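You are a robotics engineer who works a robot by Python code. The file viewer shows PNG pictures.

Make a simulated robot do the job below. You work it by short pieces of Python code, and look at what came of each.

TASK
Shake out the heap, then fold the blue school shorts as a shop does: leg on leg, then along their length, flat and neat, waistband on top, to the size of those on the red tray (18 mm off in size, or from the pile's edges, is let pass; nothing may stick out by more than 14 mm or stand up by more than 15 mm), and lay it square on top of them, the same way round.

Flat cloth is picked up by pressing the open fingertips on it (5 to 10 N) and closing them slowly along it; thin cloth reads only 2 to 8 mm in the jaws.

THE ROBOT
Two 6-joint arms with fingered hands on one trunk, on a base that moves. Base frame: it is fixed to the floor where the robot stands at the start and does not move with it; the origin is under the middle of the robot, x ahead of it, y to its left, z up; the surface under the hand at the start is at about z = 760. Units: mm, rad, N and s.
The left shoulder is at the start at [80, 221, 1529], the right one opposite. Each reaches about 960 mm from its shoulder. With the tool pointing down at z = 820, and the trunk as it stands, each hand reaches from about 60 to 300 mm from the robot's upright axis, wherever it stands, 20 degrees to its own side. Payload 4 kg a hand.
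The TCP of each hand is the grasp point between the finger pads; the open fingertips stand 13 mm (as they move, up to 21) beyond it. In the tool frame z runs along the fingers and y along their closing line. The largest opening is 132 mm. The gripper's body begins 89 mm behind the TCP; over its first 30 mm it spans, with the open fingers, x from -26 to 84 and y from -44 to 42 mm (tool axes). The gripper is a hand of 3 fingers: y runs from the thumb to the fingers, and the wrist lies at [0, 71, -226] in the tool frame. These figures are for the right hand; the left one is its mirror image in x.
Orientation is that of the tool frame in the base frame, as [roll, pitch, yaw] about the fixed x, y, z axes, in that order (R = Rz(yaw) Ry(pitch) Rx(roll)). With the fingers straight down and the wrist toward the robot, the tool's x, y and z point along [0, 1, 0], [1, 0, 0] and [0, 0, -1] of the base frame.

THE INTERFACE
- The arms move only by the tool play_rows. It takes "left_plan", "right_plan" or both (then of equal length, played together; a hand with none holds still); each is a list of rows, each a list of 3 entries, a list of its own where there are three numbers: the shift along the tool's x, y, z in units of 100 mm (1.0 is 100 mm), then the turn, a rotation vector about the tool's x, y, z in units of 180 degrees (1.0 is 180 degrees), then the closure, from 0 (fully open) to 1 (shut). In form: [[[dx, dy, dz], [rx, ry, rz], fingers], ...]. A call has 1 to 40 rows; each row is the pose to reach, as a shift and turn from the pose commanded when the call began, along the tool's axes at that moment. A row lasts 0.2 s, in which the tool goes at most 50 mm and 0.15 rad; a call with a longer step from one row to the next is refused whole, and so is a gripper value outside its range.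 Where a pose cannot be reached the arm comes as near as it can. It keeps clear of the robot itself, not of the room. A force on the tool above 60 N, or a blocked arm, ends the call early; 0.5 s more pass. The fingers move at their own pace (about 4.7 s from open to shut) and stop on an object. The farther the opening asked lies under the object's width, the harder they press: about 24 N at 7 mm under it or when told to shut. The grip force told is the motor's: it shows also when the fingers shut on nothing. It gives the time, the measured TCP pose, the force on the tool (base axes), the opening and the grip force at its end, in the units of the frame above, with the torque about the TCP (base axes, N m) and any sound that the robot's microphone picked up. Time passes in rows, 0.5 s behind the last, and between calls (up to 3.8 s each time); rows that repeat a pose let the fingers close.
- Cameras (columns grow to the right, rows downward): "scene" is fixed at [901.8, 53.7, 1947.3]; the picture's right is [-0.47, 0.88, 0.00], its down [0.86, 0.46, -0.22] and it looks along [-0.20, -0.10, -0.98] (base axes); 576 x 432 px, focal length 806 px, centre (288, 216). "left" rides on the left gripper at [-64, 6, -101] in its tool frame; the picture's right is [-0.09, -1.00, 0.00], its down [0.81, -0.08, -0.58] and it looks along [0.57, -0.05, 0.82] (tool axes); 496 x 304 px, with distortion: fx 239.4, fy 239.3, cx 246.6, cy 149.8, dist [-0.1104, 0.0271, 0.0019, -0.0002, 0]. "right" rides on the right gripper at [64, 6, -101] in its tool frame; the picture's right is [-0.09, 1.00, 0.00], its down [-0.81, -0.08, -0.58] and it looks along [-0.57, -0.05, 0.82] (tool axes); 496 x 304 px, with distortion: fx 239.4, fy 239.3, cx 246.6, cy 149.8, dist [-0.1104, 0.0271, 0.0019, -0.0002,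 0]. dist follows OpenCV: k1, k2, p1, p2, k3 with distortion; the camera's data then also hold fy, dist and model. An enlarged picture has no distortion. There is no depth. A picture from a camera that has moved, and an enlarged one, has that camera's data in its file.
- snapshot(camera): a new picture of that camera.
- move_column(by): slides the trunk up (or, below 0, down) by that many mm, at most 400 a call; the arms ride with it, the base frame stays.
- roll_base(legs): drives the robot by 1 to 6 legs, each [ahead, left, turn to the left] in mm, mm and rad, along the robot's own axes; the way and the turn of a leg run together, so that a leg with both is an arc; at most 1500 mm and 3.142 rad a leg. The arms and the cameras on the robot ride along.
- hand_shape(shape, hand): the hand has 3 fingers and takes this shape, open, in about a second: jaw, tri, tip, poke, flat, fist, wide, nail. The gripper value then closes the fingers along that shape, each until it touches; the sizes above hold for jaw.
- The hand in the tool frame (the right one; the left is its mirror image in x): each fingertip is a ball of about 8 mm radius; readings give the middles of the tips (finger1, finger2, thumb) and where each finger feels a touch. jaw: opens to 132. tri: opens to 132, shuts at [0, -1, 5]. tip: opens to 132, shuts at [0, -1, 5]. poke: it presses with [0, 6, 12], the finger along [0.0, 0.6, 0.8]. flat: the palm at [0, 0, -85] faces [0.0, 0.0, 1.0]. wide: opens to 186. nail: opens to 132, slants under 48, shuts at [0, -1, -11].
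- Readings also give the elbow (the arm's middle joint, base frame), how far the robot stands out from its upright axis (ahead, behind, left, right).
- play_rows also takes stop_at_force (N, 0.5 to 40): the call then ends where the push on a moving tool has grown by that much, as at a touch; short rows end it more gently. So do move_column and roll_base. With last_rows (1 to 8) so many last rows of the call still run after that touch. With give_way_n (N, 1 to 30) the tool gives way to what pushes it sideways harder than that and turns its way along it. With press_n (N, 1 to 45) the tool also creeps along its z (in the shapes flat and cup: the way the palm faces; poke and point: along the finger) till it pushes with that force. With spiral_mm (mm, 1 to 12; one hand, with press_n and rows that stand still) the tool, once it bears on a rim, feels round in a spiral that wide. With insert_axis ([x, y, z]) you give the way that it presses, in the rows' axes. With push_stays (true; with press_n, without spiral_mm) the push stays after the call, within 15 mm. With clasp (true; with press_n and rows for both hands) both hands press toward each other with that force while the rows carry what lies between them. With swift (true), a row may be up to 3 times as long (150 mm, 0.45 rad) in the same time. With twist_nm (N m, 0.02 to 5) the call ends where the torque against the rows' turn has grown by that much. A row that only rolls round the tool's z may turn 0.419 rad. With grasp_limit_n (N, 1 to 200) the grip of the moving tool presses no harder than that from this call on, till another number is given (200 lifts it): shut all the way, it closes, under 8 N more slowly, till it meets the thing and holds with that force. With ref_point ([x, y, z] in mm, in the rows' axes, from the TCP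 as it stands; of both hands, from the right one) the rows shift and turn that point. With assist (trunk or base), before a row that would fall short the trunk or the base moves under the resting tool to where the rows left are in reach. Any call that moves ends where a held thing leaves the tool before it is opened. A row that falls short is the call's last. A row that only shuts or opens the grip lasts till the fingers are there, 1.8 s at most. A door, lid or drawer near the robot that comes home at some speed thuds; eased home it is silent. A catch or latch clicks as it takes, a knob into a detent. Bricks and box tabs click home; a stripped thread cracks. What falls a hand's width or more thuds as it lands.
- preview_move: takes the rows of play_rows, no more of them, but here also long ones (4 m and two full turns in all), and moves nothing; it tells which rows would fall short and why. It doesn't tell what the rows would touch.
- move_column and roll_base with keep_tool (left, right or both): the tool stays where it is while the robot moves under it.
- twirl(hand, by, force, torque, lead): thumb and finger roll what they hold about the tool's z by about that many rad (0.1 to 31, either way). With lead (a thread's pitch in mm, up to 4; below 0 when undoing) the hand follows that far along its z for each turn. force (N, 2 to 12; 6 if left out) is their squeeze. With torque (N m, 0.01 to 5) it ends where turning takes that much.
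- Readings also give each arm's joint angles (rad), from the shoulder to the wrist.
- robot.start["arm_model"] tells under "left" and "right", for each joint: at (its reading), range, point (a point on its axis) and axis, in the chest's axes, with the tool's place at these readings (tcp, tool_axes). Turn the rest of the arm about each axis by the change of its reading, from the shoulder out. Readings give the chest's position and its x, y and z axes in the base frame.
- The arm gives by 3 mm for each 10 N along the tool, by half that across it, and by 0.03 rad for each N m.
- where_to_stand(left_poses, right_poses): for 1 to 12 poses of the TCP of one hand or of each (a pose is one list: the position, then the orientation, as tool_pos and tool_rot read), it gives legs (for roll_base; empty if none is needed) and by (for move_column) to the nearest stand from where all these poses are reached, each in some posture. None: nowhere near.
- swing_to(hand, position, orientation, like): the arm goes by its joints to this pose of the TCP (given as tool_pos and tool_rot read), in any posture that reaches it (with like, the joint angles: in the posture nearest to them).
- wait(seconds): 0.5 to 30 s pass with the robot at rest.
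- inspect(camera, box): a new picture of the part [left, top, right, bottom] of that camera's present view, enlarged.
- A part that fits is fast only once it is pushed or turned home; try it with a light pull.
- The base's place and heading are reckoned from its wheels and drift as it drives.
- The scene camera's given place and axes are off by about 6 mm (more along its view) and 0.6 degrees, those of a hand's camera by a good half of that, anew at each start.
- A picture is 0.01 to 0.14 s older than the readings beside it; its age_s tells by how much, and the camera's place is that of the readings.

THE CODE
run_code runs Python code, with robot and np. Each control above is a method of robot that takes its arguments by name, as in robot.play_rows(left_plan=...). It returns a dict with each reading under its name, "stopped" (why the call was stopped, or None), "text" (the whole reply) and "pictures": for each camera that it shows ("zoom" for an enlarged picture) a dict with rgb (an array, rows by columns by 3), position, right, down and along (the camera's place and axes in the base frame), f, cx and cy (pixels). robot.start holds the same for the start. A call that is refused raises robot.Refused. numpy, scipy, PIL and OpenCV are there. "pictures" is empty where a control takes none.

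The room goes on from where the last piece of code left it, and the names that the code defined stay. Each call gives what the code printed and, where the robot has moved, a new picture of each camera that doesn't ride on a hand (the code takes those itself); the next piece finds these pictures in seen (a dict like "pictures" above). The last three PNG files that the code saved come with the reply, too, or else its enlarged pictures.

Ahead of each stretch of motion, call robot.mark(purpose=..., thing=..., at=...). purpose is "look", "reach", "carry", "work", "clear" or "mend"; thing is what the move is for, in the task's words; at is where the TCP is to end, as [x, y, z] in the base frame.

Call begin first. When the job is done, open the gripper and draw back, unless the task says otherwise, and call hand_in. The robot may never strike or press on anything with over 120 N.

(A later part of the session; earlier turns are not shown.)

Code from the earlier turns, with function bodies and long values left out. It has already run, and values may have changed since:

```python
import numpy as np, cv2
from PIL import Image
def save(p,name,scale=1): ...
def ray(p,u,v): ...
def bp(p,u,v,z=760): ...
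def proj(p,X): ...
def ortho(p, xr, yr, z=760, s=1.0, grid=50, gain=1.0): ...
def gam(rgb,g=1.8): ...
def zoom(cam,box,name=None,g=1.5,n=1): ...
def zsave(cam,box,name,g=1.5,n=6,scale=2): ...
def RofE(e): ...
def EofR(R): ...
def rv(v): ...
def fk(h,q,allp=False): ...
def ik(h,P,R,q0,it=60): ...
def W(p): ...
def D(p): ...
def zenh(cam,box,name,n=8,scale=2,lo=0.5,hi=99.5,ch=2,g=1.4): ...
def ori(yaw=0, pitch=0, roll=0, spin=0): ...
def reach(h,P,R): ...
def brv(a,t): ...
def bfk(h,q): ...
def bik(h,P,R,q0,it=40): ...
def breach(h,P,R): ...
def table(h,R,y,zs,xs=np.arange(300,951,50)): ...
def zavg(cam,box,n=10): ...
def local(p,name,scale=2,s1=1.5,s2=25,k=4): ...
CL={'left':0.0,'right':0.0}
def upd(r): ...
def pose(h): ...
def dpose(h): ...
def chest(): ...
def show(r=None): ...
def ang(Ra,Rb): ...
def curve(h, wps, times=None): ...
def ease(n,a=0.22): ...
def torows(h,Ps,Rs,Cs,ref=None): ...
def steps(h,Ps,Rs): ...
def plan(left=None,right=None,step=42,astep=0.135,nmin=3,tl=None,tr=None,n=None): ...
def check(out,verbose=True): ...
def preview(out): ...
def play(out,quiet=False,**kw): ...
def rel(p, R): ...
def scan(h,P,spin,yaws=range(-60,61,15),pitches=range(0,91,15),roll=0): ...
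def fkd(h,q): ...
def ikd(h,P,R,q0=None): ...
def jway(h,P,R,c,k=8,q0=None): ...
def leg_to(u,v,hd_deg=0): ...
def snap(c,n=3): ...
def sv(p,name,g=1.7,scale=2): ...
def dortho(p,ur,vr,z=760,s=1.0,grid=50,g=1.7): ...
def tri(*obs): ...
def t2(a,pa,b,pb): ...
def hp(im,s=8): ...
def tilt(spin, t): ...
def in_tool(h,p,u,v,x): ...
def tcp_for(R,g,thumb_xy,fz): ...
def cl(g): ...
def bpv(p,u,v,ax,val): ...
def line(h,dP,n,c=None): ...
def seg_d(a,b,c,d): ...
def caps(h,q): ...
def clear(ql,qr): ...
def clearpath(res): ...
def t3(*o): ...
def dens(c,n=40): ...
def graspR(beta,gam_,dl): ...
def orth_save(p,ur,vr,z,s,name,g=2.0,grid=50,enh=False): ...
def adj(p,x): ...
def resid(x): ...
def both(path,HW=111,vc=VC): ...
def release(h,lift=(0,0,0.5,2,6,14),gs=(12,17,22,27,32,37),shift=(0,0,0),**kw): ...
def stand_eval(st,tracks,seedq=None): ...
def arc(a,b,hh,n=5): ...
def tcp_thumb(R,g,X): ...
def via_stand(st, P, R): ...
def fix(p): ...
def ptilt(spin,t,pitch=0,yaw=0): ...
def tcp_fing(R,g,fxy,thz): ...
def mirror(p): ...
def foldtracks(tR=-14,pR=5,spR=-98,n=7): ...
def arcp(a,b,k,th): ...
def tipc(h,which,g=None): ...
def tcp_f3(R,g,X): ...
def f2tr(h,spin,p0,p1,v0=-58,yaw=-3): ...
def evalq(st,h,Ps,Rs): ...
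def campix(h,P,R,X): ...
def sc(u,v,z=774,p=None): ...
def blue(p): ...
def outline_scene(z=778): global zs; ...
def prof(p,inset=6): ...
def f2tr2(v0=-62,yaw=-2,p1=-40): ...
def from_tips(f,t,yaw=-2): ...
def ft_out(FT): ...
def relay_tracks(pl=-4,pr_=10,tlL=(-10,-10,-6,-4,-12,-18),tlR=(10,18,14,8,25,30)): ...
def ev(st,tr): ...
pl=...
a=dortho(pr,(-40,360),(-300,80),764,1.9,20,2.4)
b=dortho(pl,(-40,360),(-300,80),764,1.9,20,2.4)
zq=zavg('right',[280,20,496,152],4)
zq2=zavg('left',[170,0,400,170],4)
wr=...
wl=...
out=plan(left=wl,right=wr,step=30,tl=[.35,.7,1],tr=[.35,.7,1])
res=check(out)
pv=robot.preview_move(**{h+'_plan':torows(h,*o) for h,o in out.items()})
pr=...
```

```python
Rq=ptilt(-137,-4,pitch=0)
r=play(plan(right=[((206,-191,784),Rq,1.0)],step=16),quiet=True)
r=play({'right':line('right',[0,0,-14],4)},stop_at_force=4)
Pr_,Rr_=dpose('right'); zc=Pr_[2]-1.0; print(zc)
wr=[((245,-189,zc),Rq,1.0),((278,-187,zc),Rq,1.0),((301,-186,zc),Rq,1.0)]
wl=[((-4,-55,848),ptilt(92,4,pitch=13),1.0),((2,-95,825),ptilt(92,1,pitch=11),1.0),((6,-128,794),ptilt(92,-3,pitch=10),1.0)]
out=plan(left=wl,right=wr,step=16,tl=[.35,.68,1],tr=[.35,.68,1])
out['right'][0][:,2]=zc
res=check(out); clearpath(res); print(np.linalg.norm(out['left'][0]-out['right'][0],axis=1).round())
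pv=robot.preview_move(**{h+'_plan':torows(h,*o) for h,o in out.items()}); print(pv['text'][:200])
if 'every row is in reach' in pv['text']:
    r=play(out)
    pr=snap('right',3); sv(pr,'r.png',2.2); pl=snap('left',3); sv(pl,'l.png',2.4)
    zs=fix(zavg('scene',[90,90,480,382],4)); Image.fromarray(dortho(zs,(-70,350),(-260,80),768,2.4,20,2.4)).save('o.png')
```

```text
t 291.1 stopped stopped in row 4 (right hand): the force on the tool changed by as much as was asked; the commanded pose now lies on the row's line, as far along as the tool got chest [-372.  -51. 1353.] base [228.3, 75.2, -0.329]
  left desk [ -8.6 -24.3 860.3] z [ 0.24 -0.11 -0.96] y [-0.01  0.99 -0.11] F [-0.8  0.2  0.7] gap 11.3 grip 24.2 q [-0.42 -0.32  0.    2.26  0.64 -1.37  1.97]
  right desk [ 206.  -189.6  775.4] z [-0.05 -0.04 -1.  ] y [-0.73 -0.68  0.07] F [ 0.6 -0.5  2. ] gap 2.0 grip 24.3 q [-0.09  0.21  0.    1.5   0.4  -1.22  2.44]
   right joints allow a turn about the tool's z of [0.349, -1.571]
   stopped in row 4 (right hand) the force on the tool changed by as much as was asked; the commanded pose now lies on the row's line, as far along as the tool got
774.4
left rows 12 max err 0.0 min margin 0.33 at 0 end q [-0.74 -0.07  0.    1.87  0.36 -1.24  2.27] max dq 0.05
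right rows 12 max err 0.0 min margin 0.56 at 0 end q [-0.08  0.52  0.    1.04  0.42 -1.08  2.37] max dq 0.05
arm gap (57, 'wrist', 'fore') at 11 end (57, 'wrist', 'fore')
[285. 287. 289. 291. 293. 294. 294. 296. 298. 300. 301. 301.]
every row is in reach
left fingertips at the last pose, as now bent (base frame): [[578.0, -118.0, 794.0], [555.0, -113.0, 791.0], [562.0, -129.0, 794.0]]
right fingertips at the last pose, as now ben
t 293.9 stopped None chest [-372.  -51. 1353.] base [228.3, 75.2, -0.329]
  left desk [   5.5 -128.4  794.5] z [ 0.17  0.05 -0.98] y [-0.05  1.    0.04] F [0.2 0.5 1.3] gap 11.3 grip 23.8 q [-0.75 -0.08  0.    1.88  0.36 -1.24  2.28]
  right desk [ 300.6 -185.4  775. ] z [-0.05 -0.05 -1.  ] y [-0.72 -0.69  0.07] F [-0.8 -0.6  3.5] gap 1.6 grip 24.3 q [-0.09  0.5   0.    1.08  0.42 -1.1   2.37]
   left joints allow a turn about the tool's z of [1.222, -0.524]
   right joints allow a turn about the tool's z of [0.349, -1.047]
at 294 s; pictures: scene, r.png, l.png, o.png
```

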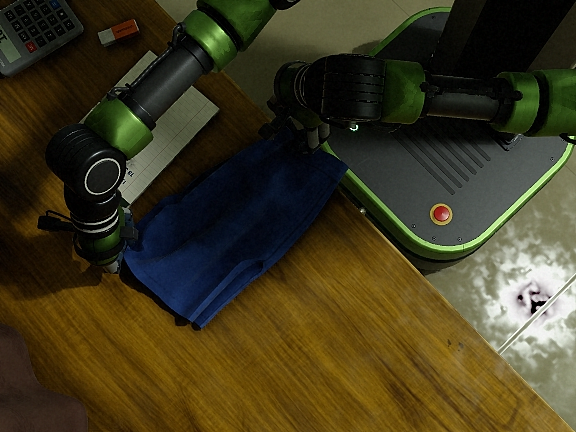

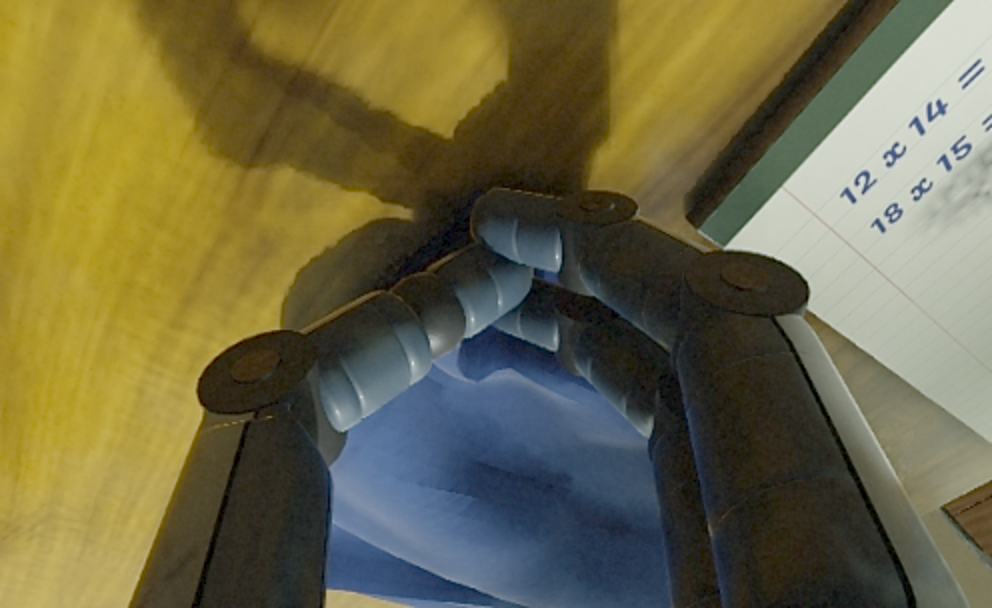

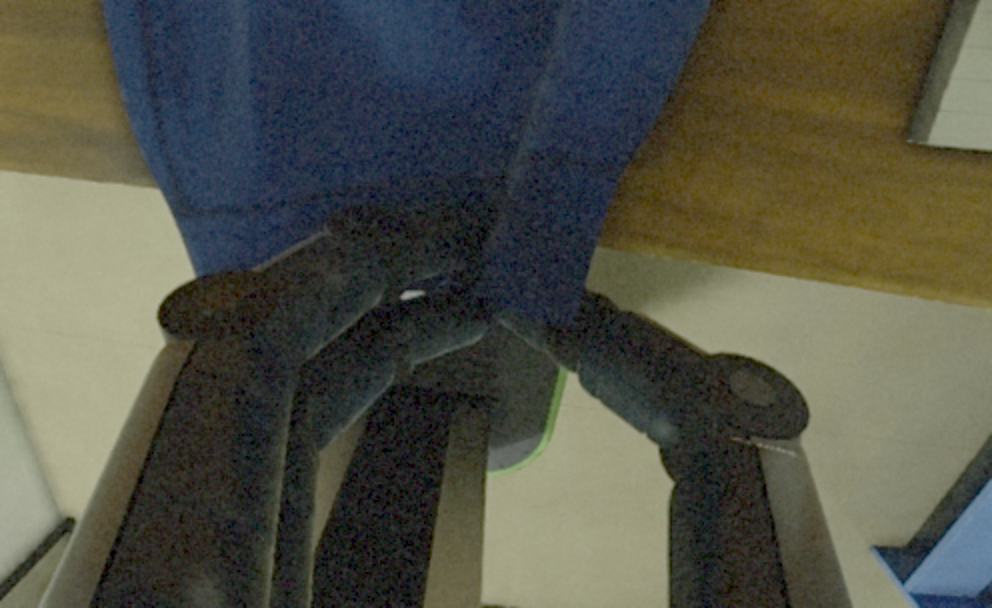

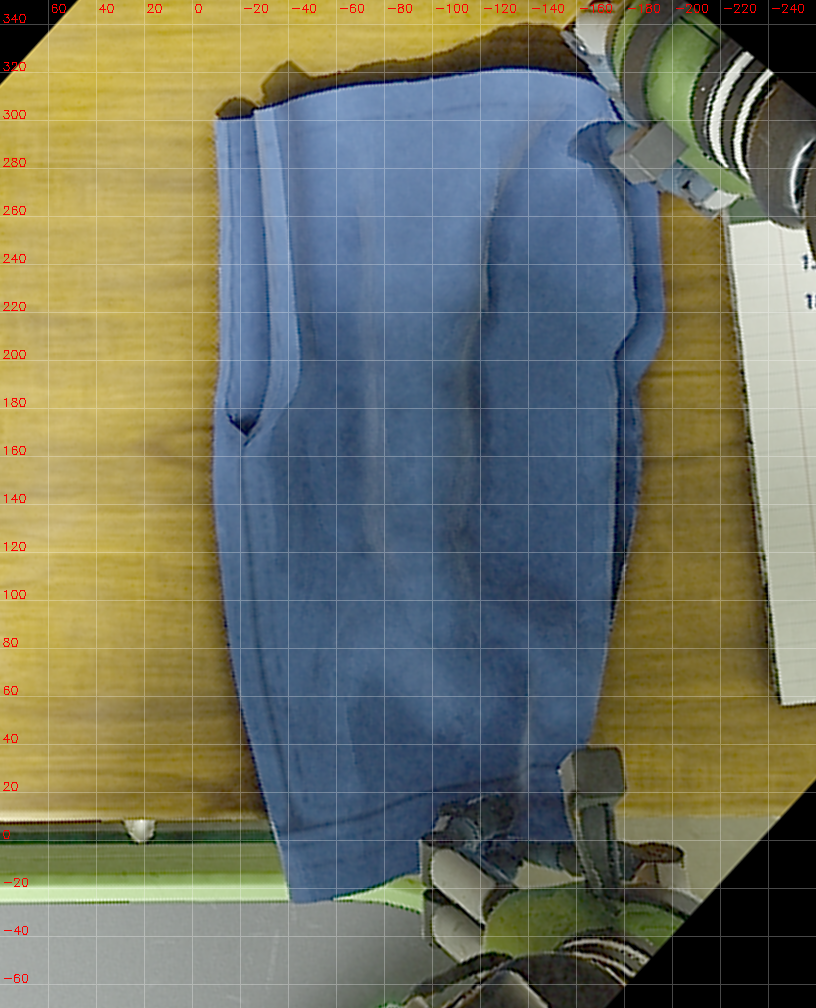

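```python
Rl=ptilt(92,-3,pitch=3)
fL=np.array([7,-121,773.])
G=np.array([0,4,9,14,19,21.]); Z=[784,777,774,773,773,773]
Ps=np.array([tcp_f3(Rl,max(g,0),(7,-121,z_)) for g,z_ in zip(G,Z)])
out={'left':(Ps,np.array([ptilt(92,-3,pitch=p) for p in (7,4,3,3,3,3)]),np.array([cl(g) for g in G]))}
res=check(out); clearpath(res)
robot.mark(purpose='mend',thing='upper waist corner of the blue shorts: take it alone',at=W(Ps[-1]).tolist())
r=play(out); print(r['left_fingertips'],r.get('left_touch'))
pl=snap('left',3); sv(pl,'l.png',2.4); z1=zavg('left',[170,70,350,190],5); sv(z1,'l2.png',3.0)
```

```text
left rows 6 max err 0.0 min margin 0.71 at 2 end q [-0.71  0.01  0.    1.75  0.45 -1.28  2.28] max dq 0.05
arm gap (50, 'wrist', 'fore') at 5 end (50, 'wrist', 'fore')
t 296.0 stopped None chest [-372.  -51. 1353.] base [228.3, 75.2, -0.329]
  left desk [   7.7 -139.3  777.6] z [ 0.05  0.05 -1.  ] y [-0.04  1.    0.05] F [-0.3  1.2  1.8] gap 20.7 grip 8.0 q [-0.72  0.    0.    1.77  0.44 -1.28  2.29]
  right desk [ 300.8 -185.5  775.1] z [-0.05 -0.05 -1.  ] y [-0.73 -0.69  0.07] F [-0.7 -0.5  3.2] gap 1.6 grip 23.7 q [-0.09  0.5   0.    1.08  0.42 -1.1   2.37]
   left joints allow a turn about the tool's z of [1.222, -0.524]
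[[-11.5, 17.1, 4.4], [11.1, 16.7, 3.9], [-0.4, -14.0, 1.6]] None
at 296 s; pictures: scene, l.png, l2.png
```

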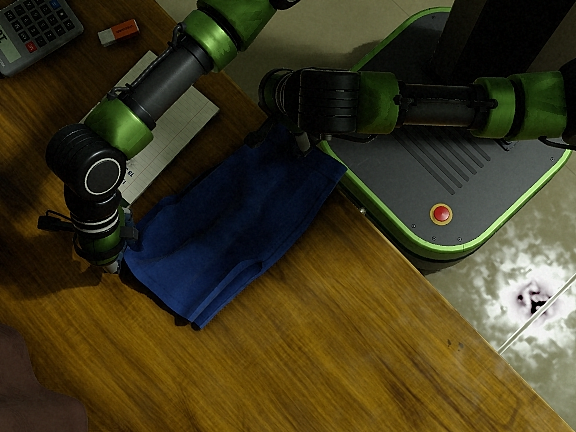

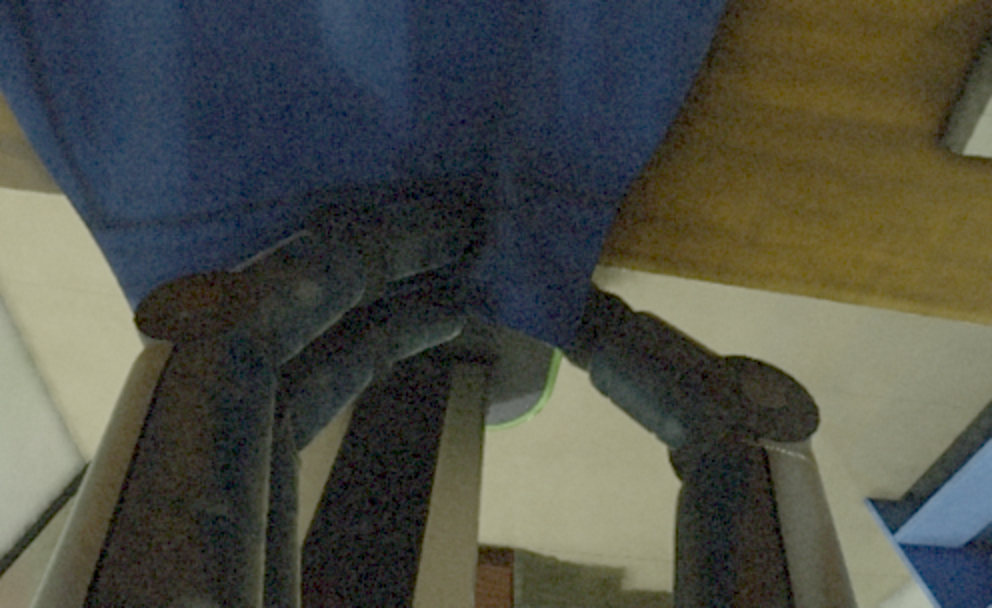

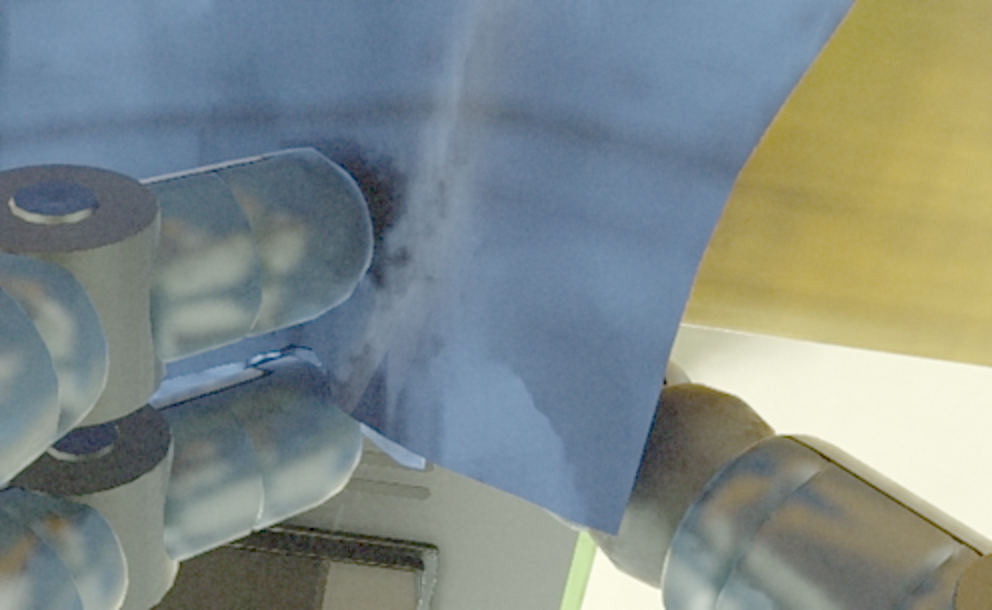

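```python
P,R=dpose('left')
Rs_=[ptilt(92,t,pitch=3) for t in (-4,-6,-8,-9)]
T=[(7,-154.5,777),(7,-154,782),(7,-153,787),(7,-152,791)]
out={'left':(np.array([tcp_thumb(R_,18,t) for R_,t in zip(Rs_,T)]),np.array(Rs_),np.full(4,cl(21)))}
res=check(out); clearpath(res)
r=play(out); print(r['left_fingertips'],r.get('left_touch'))
pl=snap('left',3); sv(pl,'l.png',2.4); z1=zavg('left',[170,70,350,190],5); sv(z1,'l2.png',3.0)
z3=zavg('scene',[260,100,360,175],4); sv(z3,'s.png',2.8)
```

```text
left rows 4 max err 0.0 min margin 0.60 at 3 end q [-0.75  0.05  0.    1.78  0.35 -1.4   2.36] max dq 0.04
arm gap (27, 'wrist', 'fore') at 3 end (27, 'wrist', 'fore')
t 298.2 stopped stopped in row 4 (left hand): the held thing left the tool; the commanded pose is now the measured one chest [-371.  -51. 1353.] base [228.3, 75.2, -0.329]
  left desk [   6.  -135.4  796.9] z [ 0.05  0.15 -0.99] y [-0.04  0.99  0.15] F [ 0.2 -0.  -0.5] gap 21.8 grip 0.1 q [-0.76  0.04  0.    1.79  0.34 -1.4   2.36]
  right desk [ 301.  -185.3  775.5] z [-0.05 -0.05 -1.  ] y [-0.73 -0.69  0.07] F [ 0.1 -0.7  1.2] gap 1.6 grip 24.2 q [-0.09  0.5   0.    1.08  0.42 -1.1   2.37]
   left joints allow a turn about the tool's z of [1.047, -0.524]
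   stopped in row 4 (left hand) the held thing left the tool; the commanded pose is now the measured one
[[-11.9, 18.5, 4.8], [12.0, 17.3, 5.2], [0.5, -19.0, 3.7]] None
at 298 s; pictures: scene, l.png, l2.png, s.png
```

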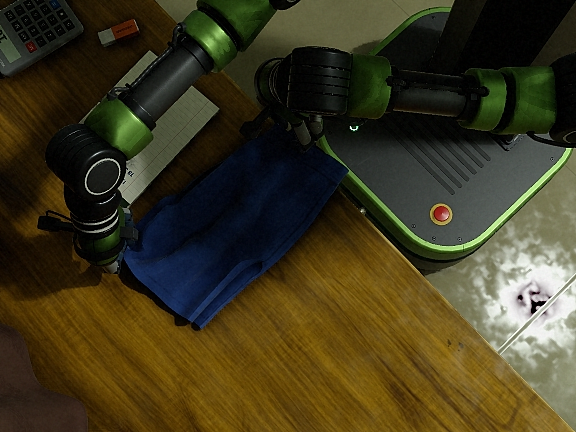

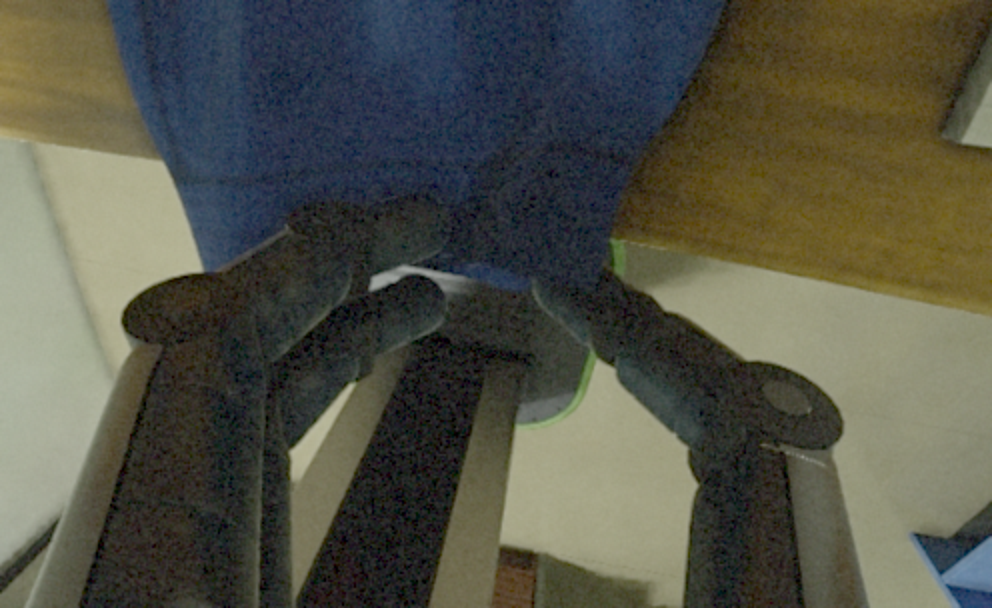

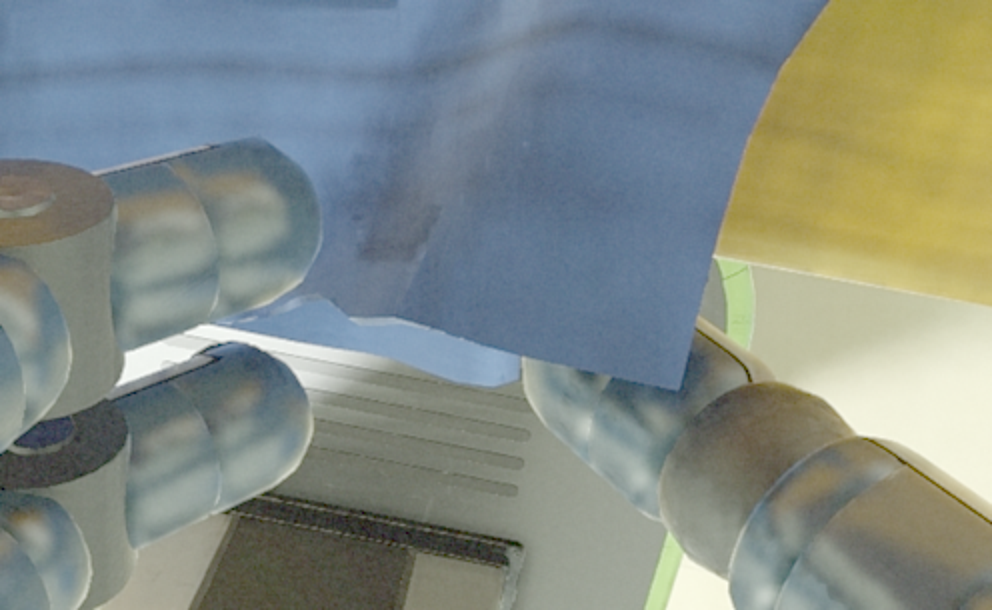

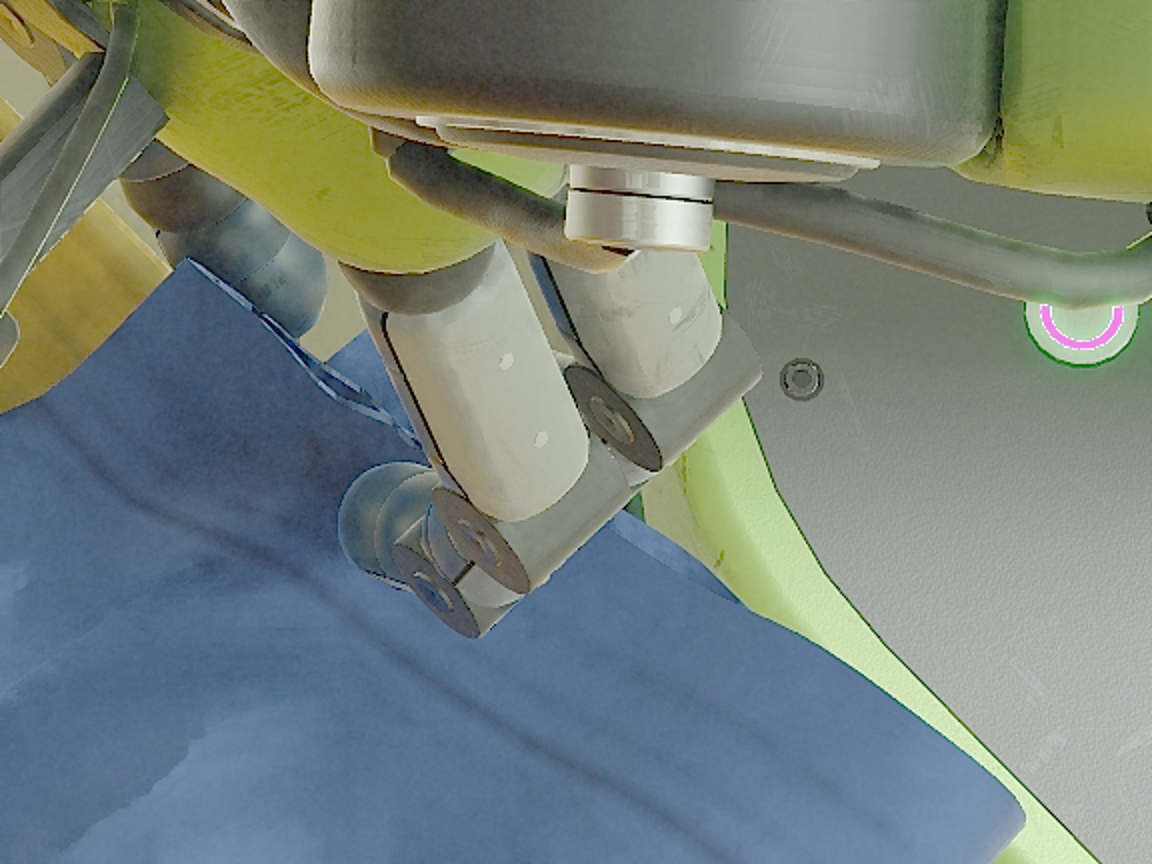

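```python
CL['left']=cl(21.8)
t0=tipc('left','t',21); print(t0)
Rl=ptilt(92,-8,pitch=5)
G=np.array([21,19,14,9,4,0,0.]); T=[t0+[d,0,0] for d in (3,6,7,7,7,7,7)]
out={'left':(np.array([tcp_thumb(Rl,max(g,0),t) for g,t in zip(G,T)]),np.array([Rl]*7),np.array([cl(g) for g in G]))}
res=check(out); clearpath(res)
r=play(out); print(r['left_fingertips'])
z1=zavg('left',[170,70,350,190],5); sv(z1,'l2.png',3.0)
z3=zavg('scene',[260,100,360,175],4); sv(z3,'s.png',2.8)
```

```text
[   6.97511082 -153.59909398  789.85703717]
left rows 7 max err 0.0 min margin 0.64 at 0 end q [-0.77  0.06  0.    1.76  0.33 -1.35  2.35] max dq 0.01
arm gap (22, 'wrist', 'fore') at 5 end (22, 'wrist', 'fore')
t 300.2 stopped None chest [-371.  -51. 1353.] base [228.3, 75.2, -0.329]
  left desk [  13.2 -145.9  795.1] z [ 0.08  0.14 -0.99] y [-0.04  0.99  0.14] F [-0.3  0.1  0.8] gap 0.0 grip 24.3 q [-0.78  0.05  0.    1.77  0.33 -1.36  2.36]
  right desk [ 301.  -185.2  775.6] z [-0.05 -0.05 -1.  ] y [-0.73 -0.69  0.07] F [ 0.3 -0.5  1. ] gap 1.6 grip 24.0 q [-0.09  0.5   0.    1.09  0.42 -1.1   2.37]
   left joints allow a turn about the tool's z of [1.047, -0.524]
[[-12.3, 7.1, 5.9], [12.9, 3.2, 5.3], [-0.4, -5.7, 5.3]]
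at 301 s; pictures: scene, l2.png, s.png
```

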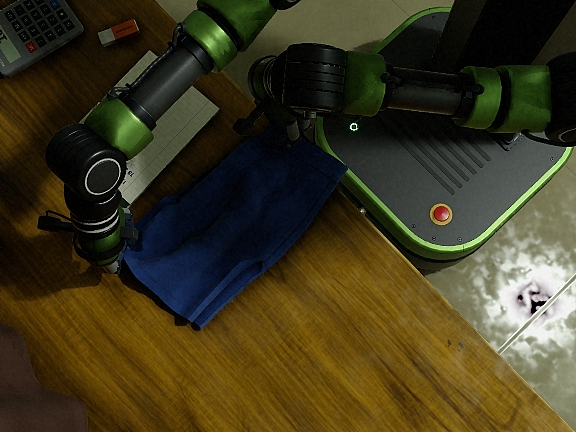

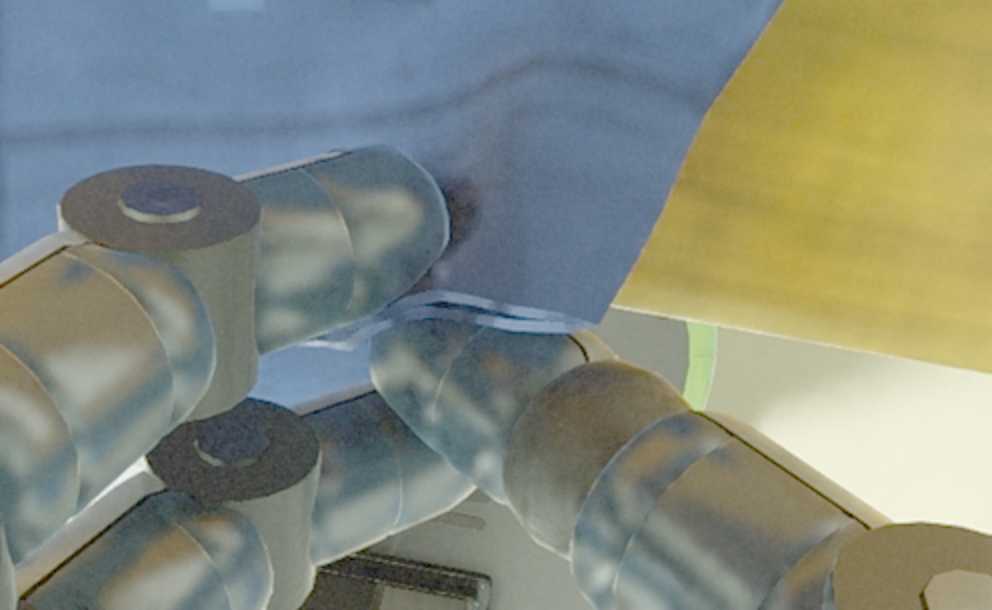

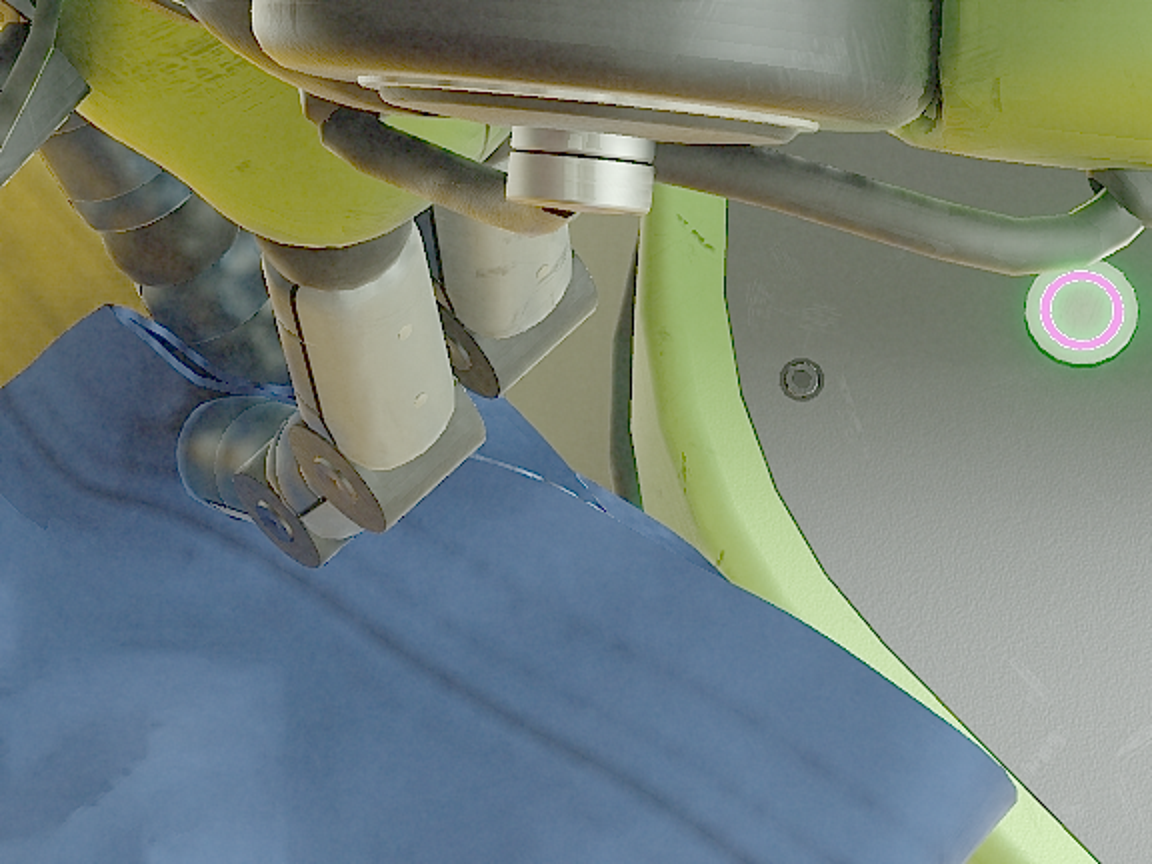

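```python
out=plan(left=[((6,-124,826),ptilt(92,-2,pitch=8),1.0)],right=[((301,-183,790),ptilt(-136,0),1.0),((299,-165,840),ptilt(-132,6,pitch=2),1.0)],step=16)
res=check(out); clearpath(res)
robot.mark(purpose='mend',thing='blue shorts: lay the upper half again, corner on corner',at=W([305,-195,790]).tolist())
r=play(out); print(r['left_fingertips'],r['right_fingertips'])
z1=zavg('left',[130,30,390,200],4); sv(z1,'l2.png',3.0)
pr=snap('right',3); sv(pr,'r.png',2.2)
zs=fix(zavg('scene',[90,90,480,382],4)); Image.fromarray(dortho(zs,(-70,350),(-260,80),768,2.4,20,2.4)).save('o.png')
```

```text
left rows 7 max err 0.0 min margin 0.62 at 6 end q [-0.71 -0.05  0.    1.95  0.4  -1.35  2.29] max dq 0.04
right rows 7 max err 0.0 min margin 0.64 at 0 end q [-0.07  0.41  0.    1.36  0.57 -1.16  2.3 ] max dq 0.06
arm gap (24, 'wrist', 'fore') at 0 end (53, 'wrist', 'fore')
t 302.4 stopped None chest [-371.  -51. 1353.] base [228.3, 75.2, -0.329]
  left desk [   5.9 -123.6  826.5] z [ 0.14  0.04 -0.99] y [-0.05  1.    0.03] F [-0.4 -0.1  0.2] gap 0.0 grip 24.3 q [-0.72 -0.06  0.    1.96  0.39 -1.34  2.31]
  right desk [ 298.4 -165.3  839.1] z [ 0.11  0.08 -0.99] y [-0.67 -0.74 -0.13] F [ 0.1 -0.7 -1.7] gap 1.6 grip 24.0 q [-0.07  0.39  0.    1.39  0.56 -1.17  2.31]
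   left joints allow a turn about the tool's z of [1.047, -0.524]
   right joints allow a turn about the tool's z of [0.524, -1.745]
[[-11.8, 5.7, 6.0], [11.8, -0.8, 4.0], [0.4, -3.8, 4.7]] [[12.2, 2.8, 1.9], [-12.3, 2.8, 4.3], [0.3, -0.9, -1.2]]
at 303 s; pictures: scene, l2.png, r.png, o.png
```

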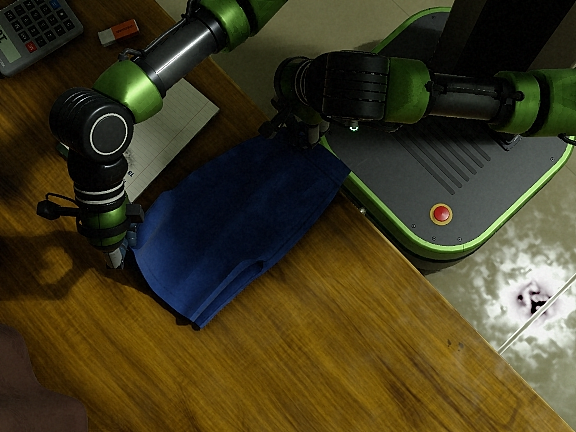

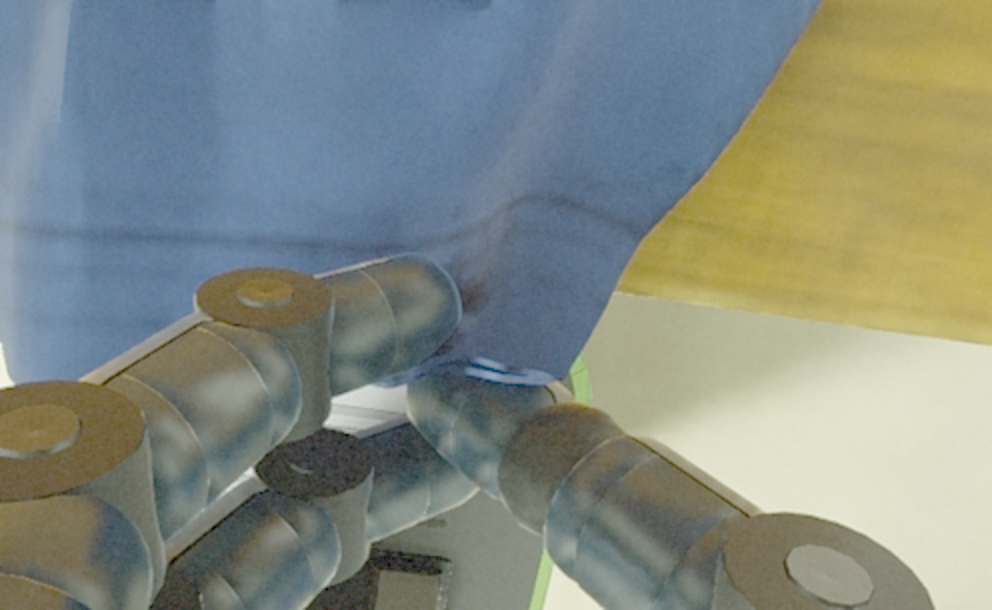

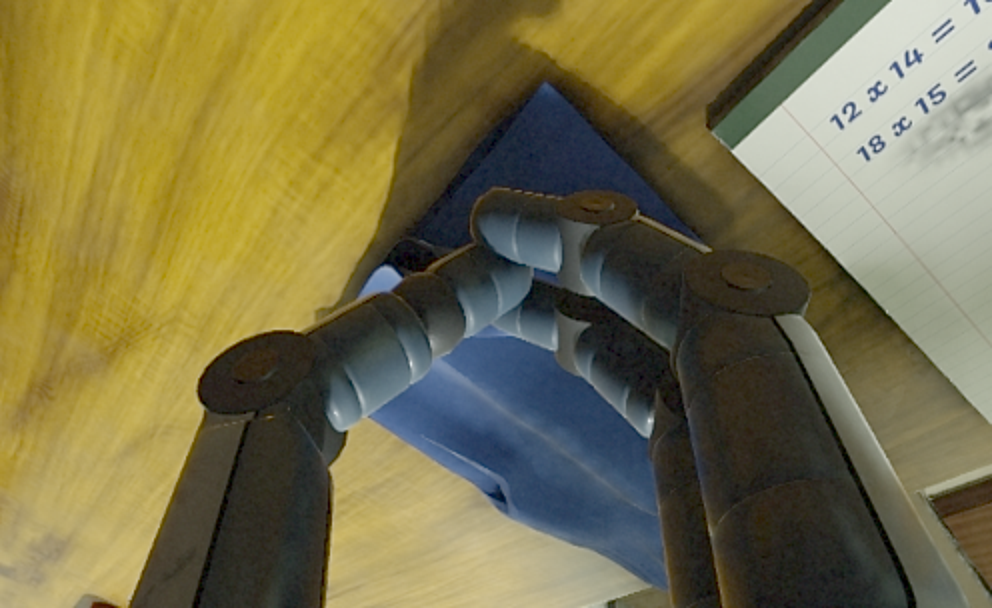

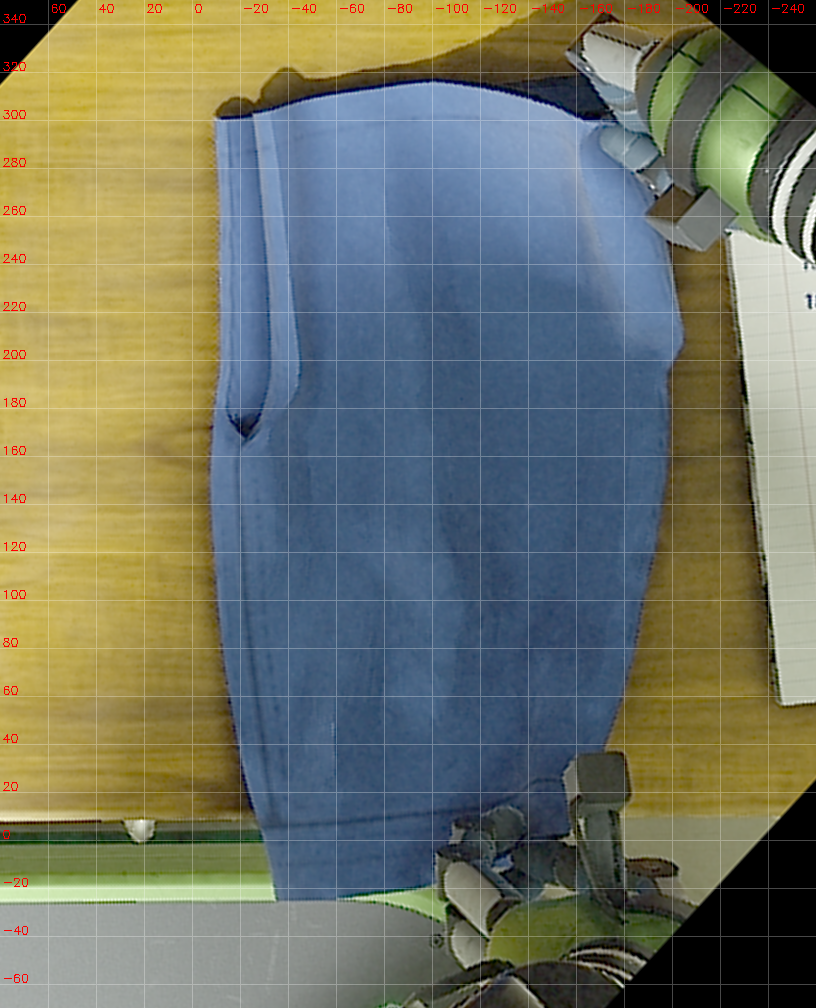

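```python
wl=[((0,-70,858),ptilt(92,2,pitch=9),1.0),((-5,-10,866),ptilt(92,5,pitch=10),1.0),((-8,32,850),ptilt(92,8,pitch=10),1.0)]
wr=[((296,-100,908),ptilt(-124,8,pitch=4),1.0),((293,-25,938),ptilt(-116,8,pitch=6),1.0),((291,22,936),ptilt(-112,8,pitch=7),1.0)]
out=plan(left=wl,right=wr,step=30,tl=[.36,.72,1],tr=[.36,.72,1])
res=check(out); clearpath(res); print(np.linalg.norm(out['left'][0]-out['right'][0],axis=1).round())
pv=robot.preview_move(**{h+'_plan':torows(h,*o) for h,o in out.items()}); print(pv['text'][:200])
if 'every row is in reach' in pv['text']:
    r=play(out); print(r['left_fingertips'],r['right_fingertips'])
    pr=snap('right',3); pl=snap('left',3); sv(pr,'r.png',2.2); sv(pl,'l.png',2.4)
    zs=fix(zavg('scene',[90,90,480,382],4)); Image.fromarray(np.hstack([dortho(zs,(-70,350),(-240,100),765,1.9,20,2.4),dortho(pr,(-70,350),(-240,100),764,1.9,20,2.4)])).save('o.png')
```

```text
left rows 12 max err 0.0 min margin 0.32 at 8 end q [-0.15 -0.33  0.    2.22  0.8  -1.54  1.8 ] max dq 0.07
right rows 12 max err 0.0 min margin 0.67 at 5 end q [-0.36  0.55  0.    1.4   0.57 -1.26  2.29] max dq 0.04
arm gap (54, 'wrist', 'fore') at 0 end (139, 'palm', 'fore')
[296. 297. 299. 300. 302. 304. 306. 307. 308. 310. 311. 311.]
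every row is in reach
left fingertips at the last pose, as now bent (base frame): [[618.0, 34.0, 844.0], [593.0, 35.0, 843.0], [603.0, 28.0, 845.0]]
right fingertips at the last pose, as now bent (bas
t 306.0 stopped None chest [-371.  -50. 1353.] base [228.3, 75.2, -0.329]
  left desk [ -7.2  32.7 848.9] z [ 0.18 -0.14 -0.97] y [-0.01  0.99 -0.15] F [-0.5 -0.1  0.9] gap 0.0 grip 23.7 q [-0.15 -0.34  0.    2.23  0.8  -1.54  1.79]
  right desk [290.   22.  936.6] z [ 0.17  0.14 -0.98] y [-0.34 -0.92 -0.19] F [ 0.1 -0.9 -1.6] gap 1.6 grip 23.6 q [-0.36  0.54  0.    1.42  0.58 -1.27  2.29]
   left joints allow a turn about the tool's z of [0.698, -1.047]
   right joints allow a turn about the tool's z of [0.524, -1.396]
[[-11.8, 5.7, 6.0], [11.8, -0.8, 4.0], [0.4, -3.8, 4.7]] [[12.2, 2.8, 1.9], [-12.3, 2.8, 4.3], [0.3, -0.9, -1.2]]
at 306 s; pictures: scene, r.png, l.png, o.png
```

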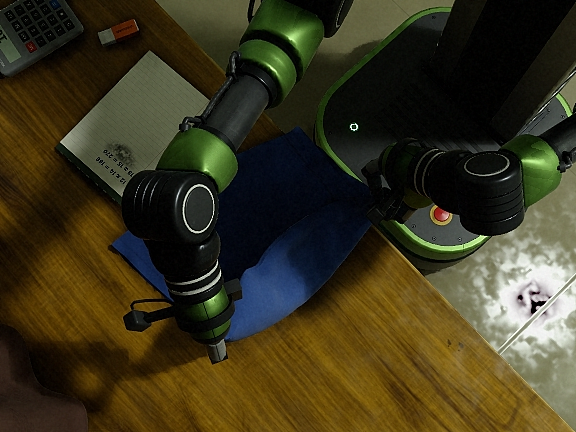

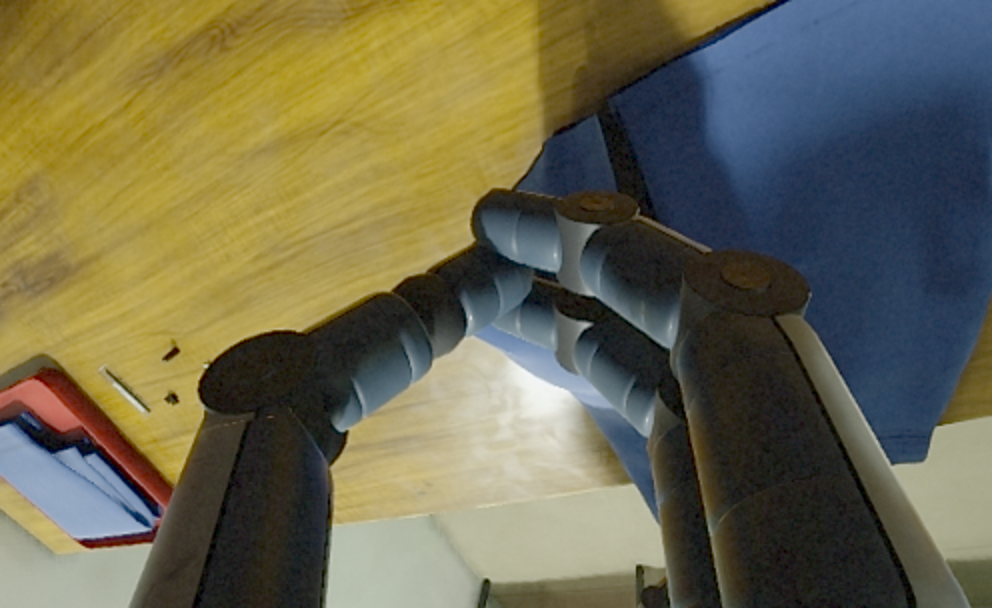

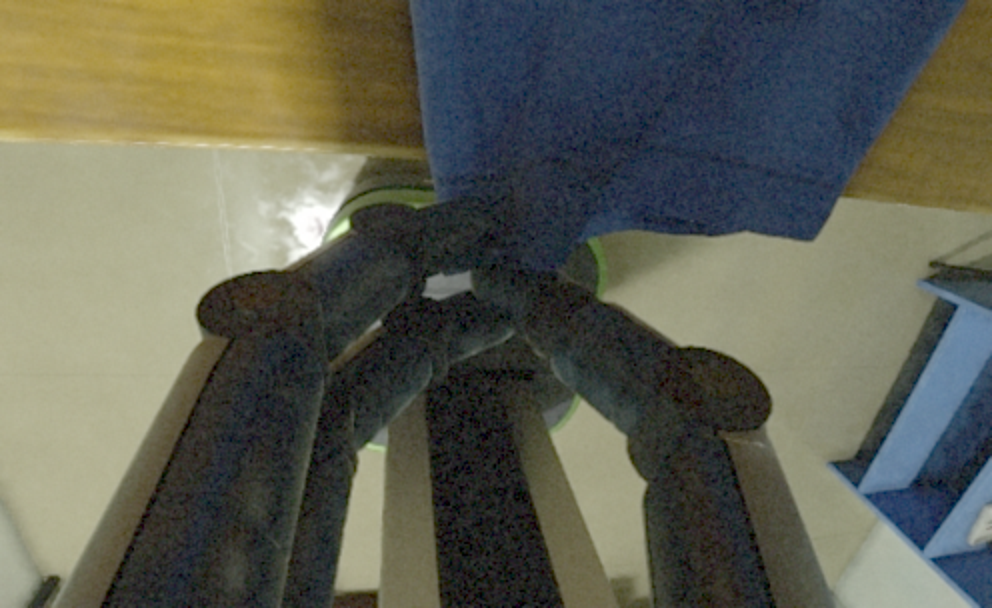

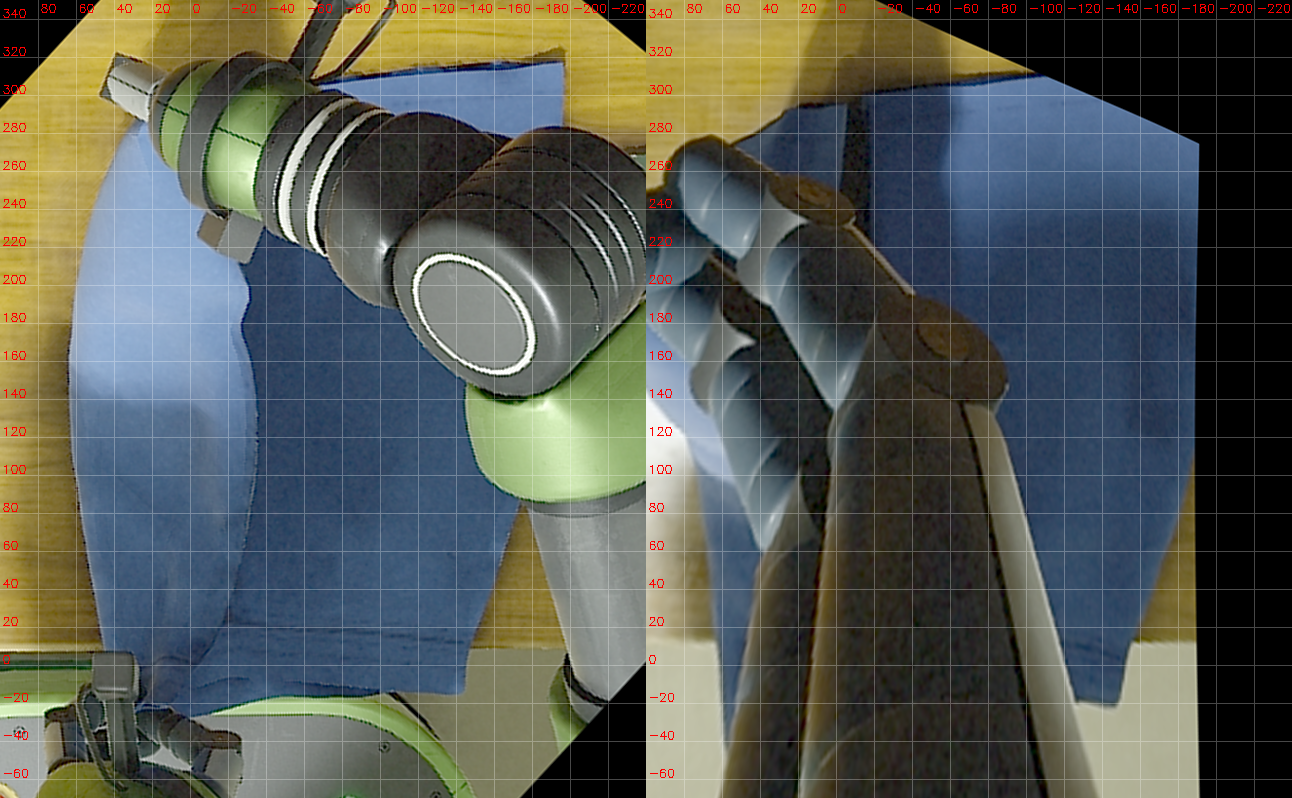

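```python
print('bottom waist corner (left cam)',D(bp(pl,815/2,240/2,762)).round(1))
wl=[((-7,-2,866),ptilt(92,4,pitch=9),1.0),((-9,-38,862),ptilt(92,1,pitch=9),1.0),((-12,-78,842),ptilt(92,-3,pitch=8),1.0),((-16,-107,808),ptilt(92,-8,pitch=7),1.0)]
wr=[((291,-6,958),ptilt(-116,8,pitch=6),1.0),((293,-62,940),ptilt(-121,9,pitch=5),1.0),((295,-130,895),ptilt(-128,9,pitch=3),1.0),((297,-177,830),ptilt(-134,8,pitch=2),1.0)]
out=plan(left=wl,right=wr,step=28,tl=[.22,.44,.72,1],tr=[.22,.44,.72,1])
res=check(out); clearpath(res); print(np.linalg.norm(out['left'][0]-out['right'][0],axis=1).round())
pv=robot.preview_move(**{h+'_plan':torows(h,*o) for h,o in out.items()}); print(pv['text'][:200])
if 'every row is in reach' in pv['text']:
    robot.mark(purpose='work',thing='blue shorts: fold left leg onto right leg',at=W([297,-190,790]).tolist())
    r=play(out); print(r['left_fingertips'],r['right_fingertips'])
    pr=snap('right',3); pl=snap('left',3); sv(pr,'r.png',2.2); sv(pl,'l.png',2.6)
    zs=fix(zavg('scene',[90,90,480,382],4)); Image.fromarray(dortho(zs,(-70,350),(-260,80),770,2.4,20,2.4)).save('o.png')
```

```text
bottom waist corner (left cam) [ -15.  -152.2  762. ]
left rows 14 max err 0.0 min margin 0.32 at 2 end q [-0.76 -0.08  0.    1.94  0.31 -1.38  2.35] max dq 0.08
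right rows 14 max err 0.0 min margin 0.63 at 4 end q [-0.04  0.37  0.    1.37  0.61 -1.12  2.28] max dq 0.04
arm gap (63, 'wrist', 'fore') at 13 end (63, 'wrist', 'fore')
[310. 311. 311. 312. 312. 313. 313. 314. 315. 317. 318. 320. 321. 321.]
every row is in reach
left fingertips at the last pose, as now bent (base frame): [[563.0, -94.0, 805.0], [538.0, -93.0, 803.0], [549.0, -100.0, 804.0]]
right fingertips at the last pose, as now bent 
t 309.6 stopped None chest [-371.  -51. 1353.] base [228.3, 75.2, -0.329]
  left desk [ -16.7 -107.7  808.1] z [ 0.11  0.13 -0.99] y [-0.05  0.99  0.13] F [0.4 0.6 1.2] gap 0.0 grip 24.0 q [-0.77 -0.09  0.    1.96  0.32 -1.38  2.35]
  right desk [ 296.9 -178.4  830.8] z [ 0.14  0.1  -0.99] y [-0.68 -0.71 -0.17] F [-0.5 -0.5 -0.9] gap 1.6 grip 23.5 q [-0.04  0.36  0.    1.4   0.6  -1.12  2.28]
   left joints allow a turn about the tool's z of [1.047, -0.524]
   right joints allow a turn about the tool's z of [0.524, -1.745]
[[-11.8, 5.7, 6.0], [11.8, -0.8, 4.0], [0.4, -3.8, 4.7]] [[12.2, 2.8, 1.9], [-12.3, 2.8, 4.3], [0.3, -0.9, -1.2]]
at 310 s; pictures: scene, r.png, l.png, o.png
```

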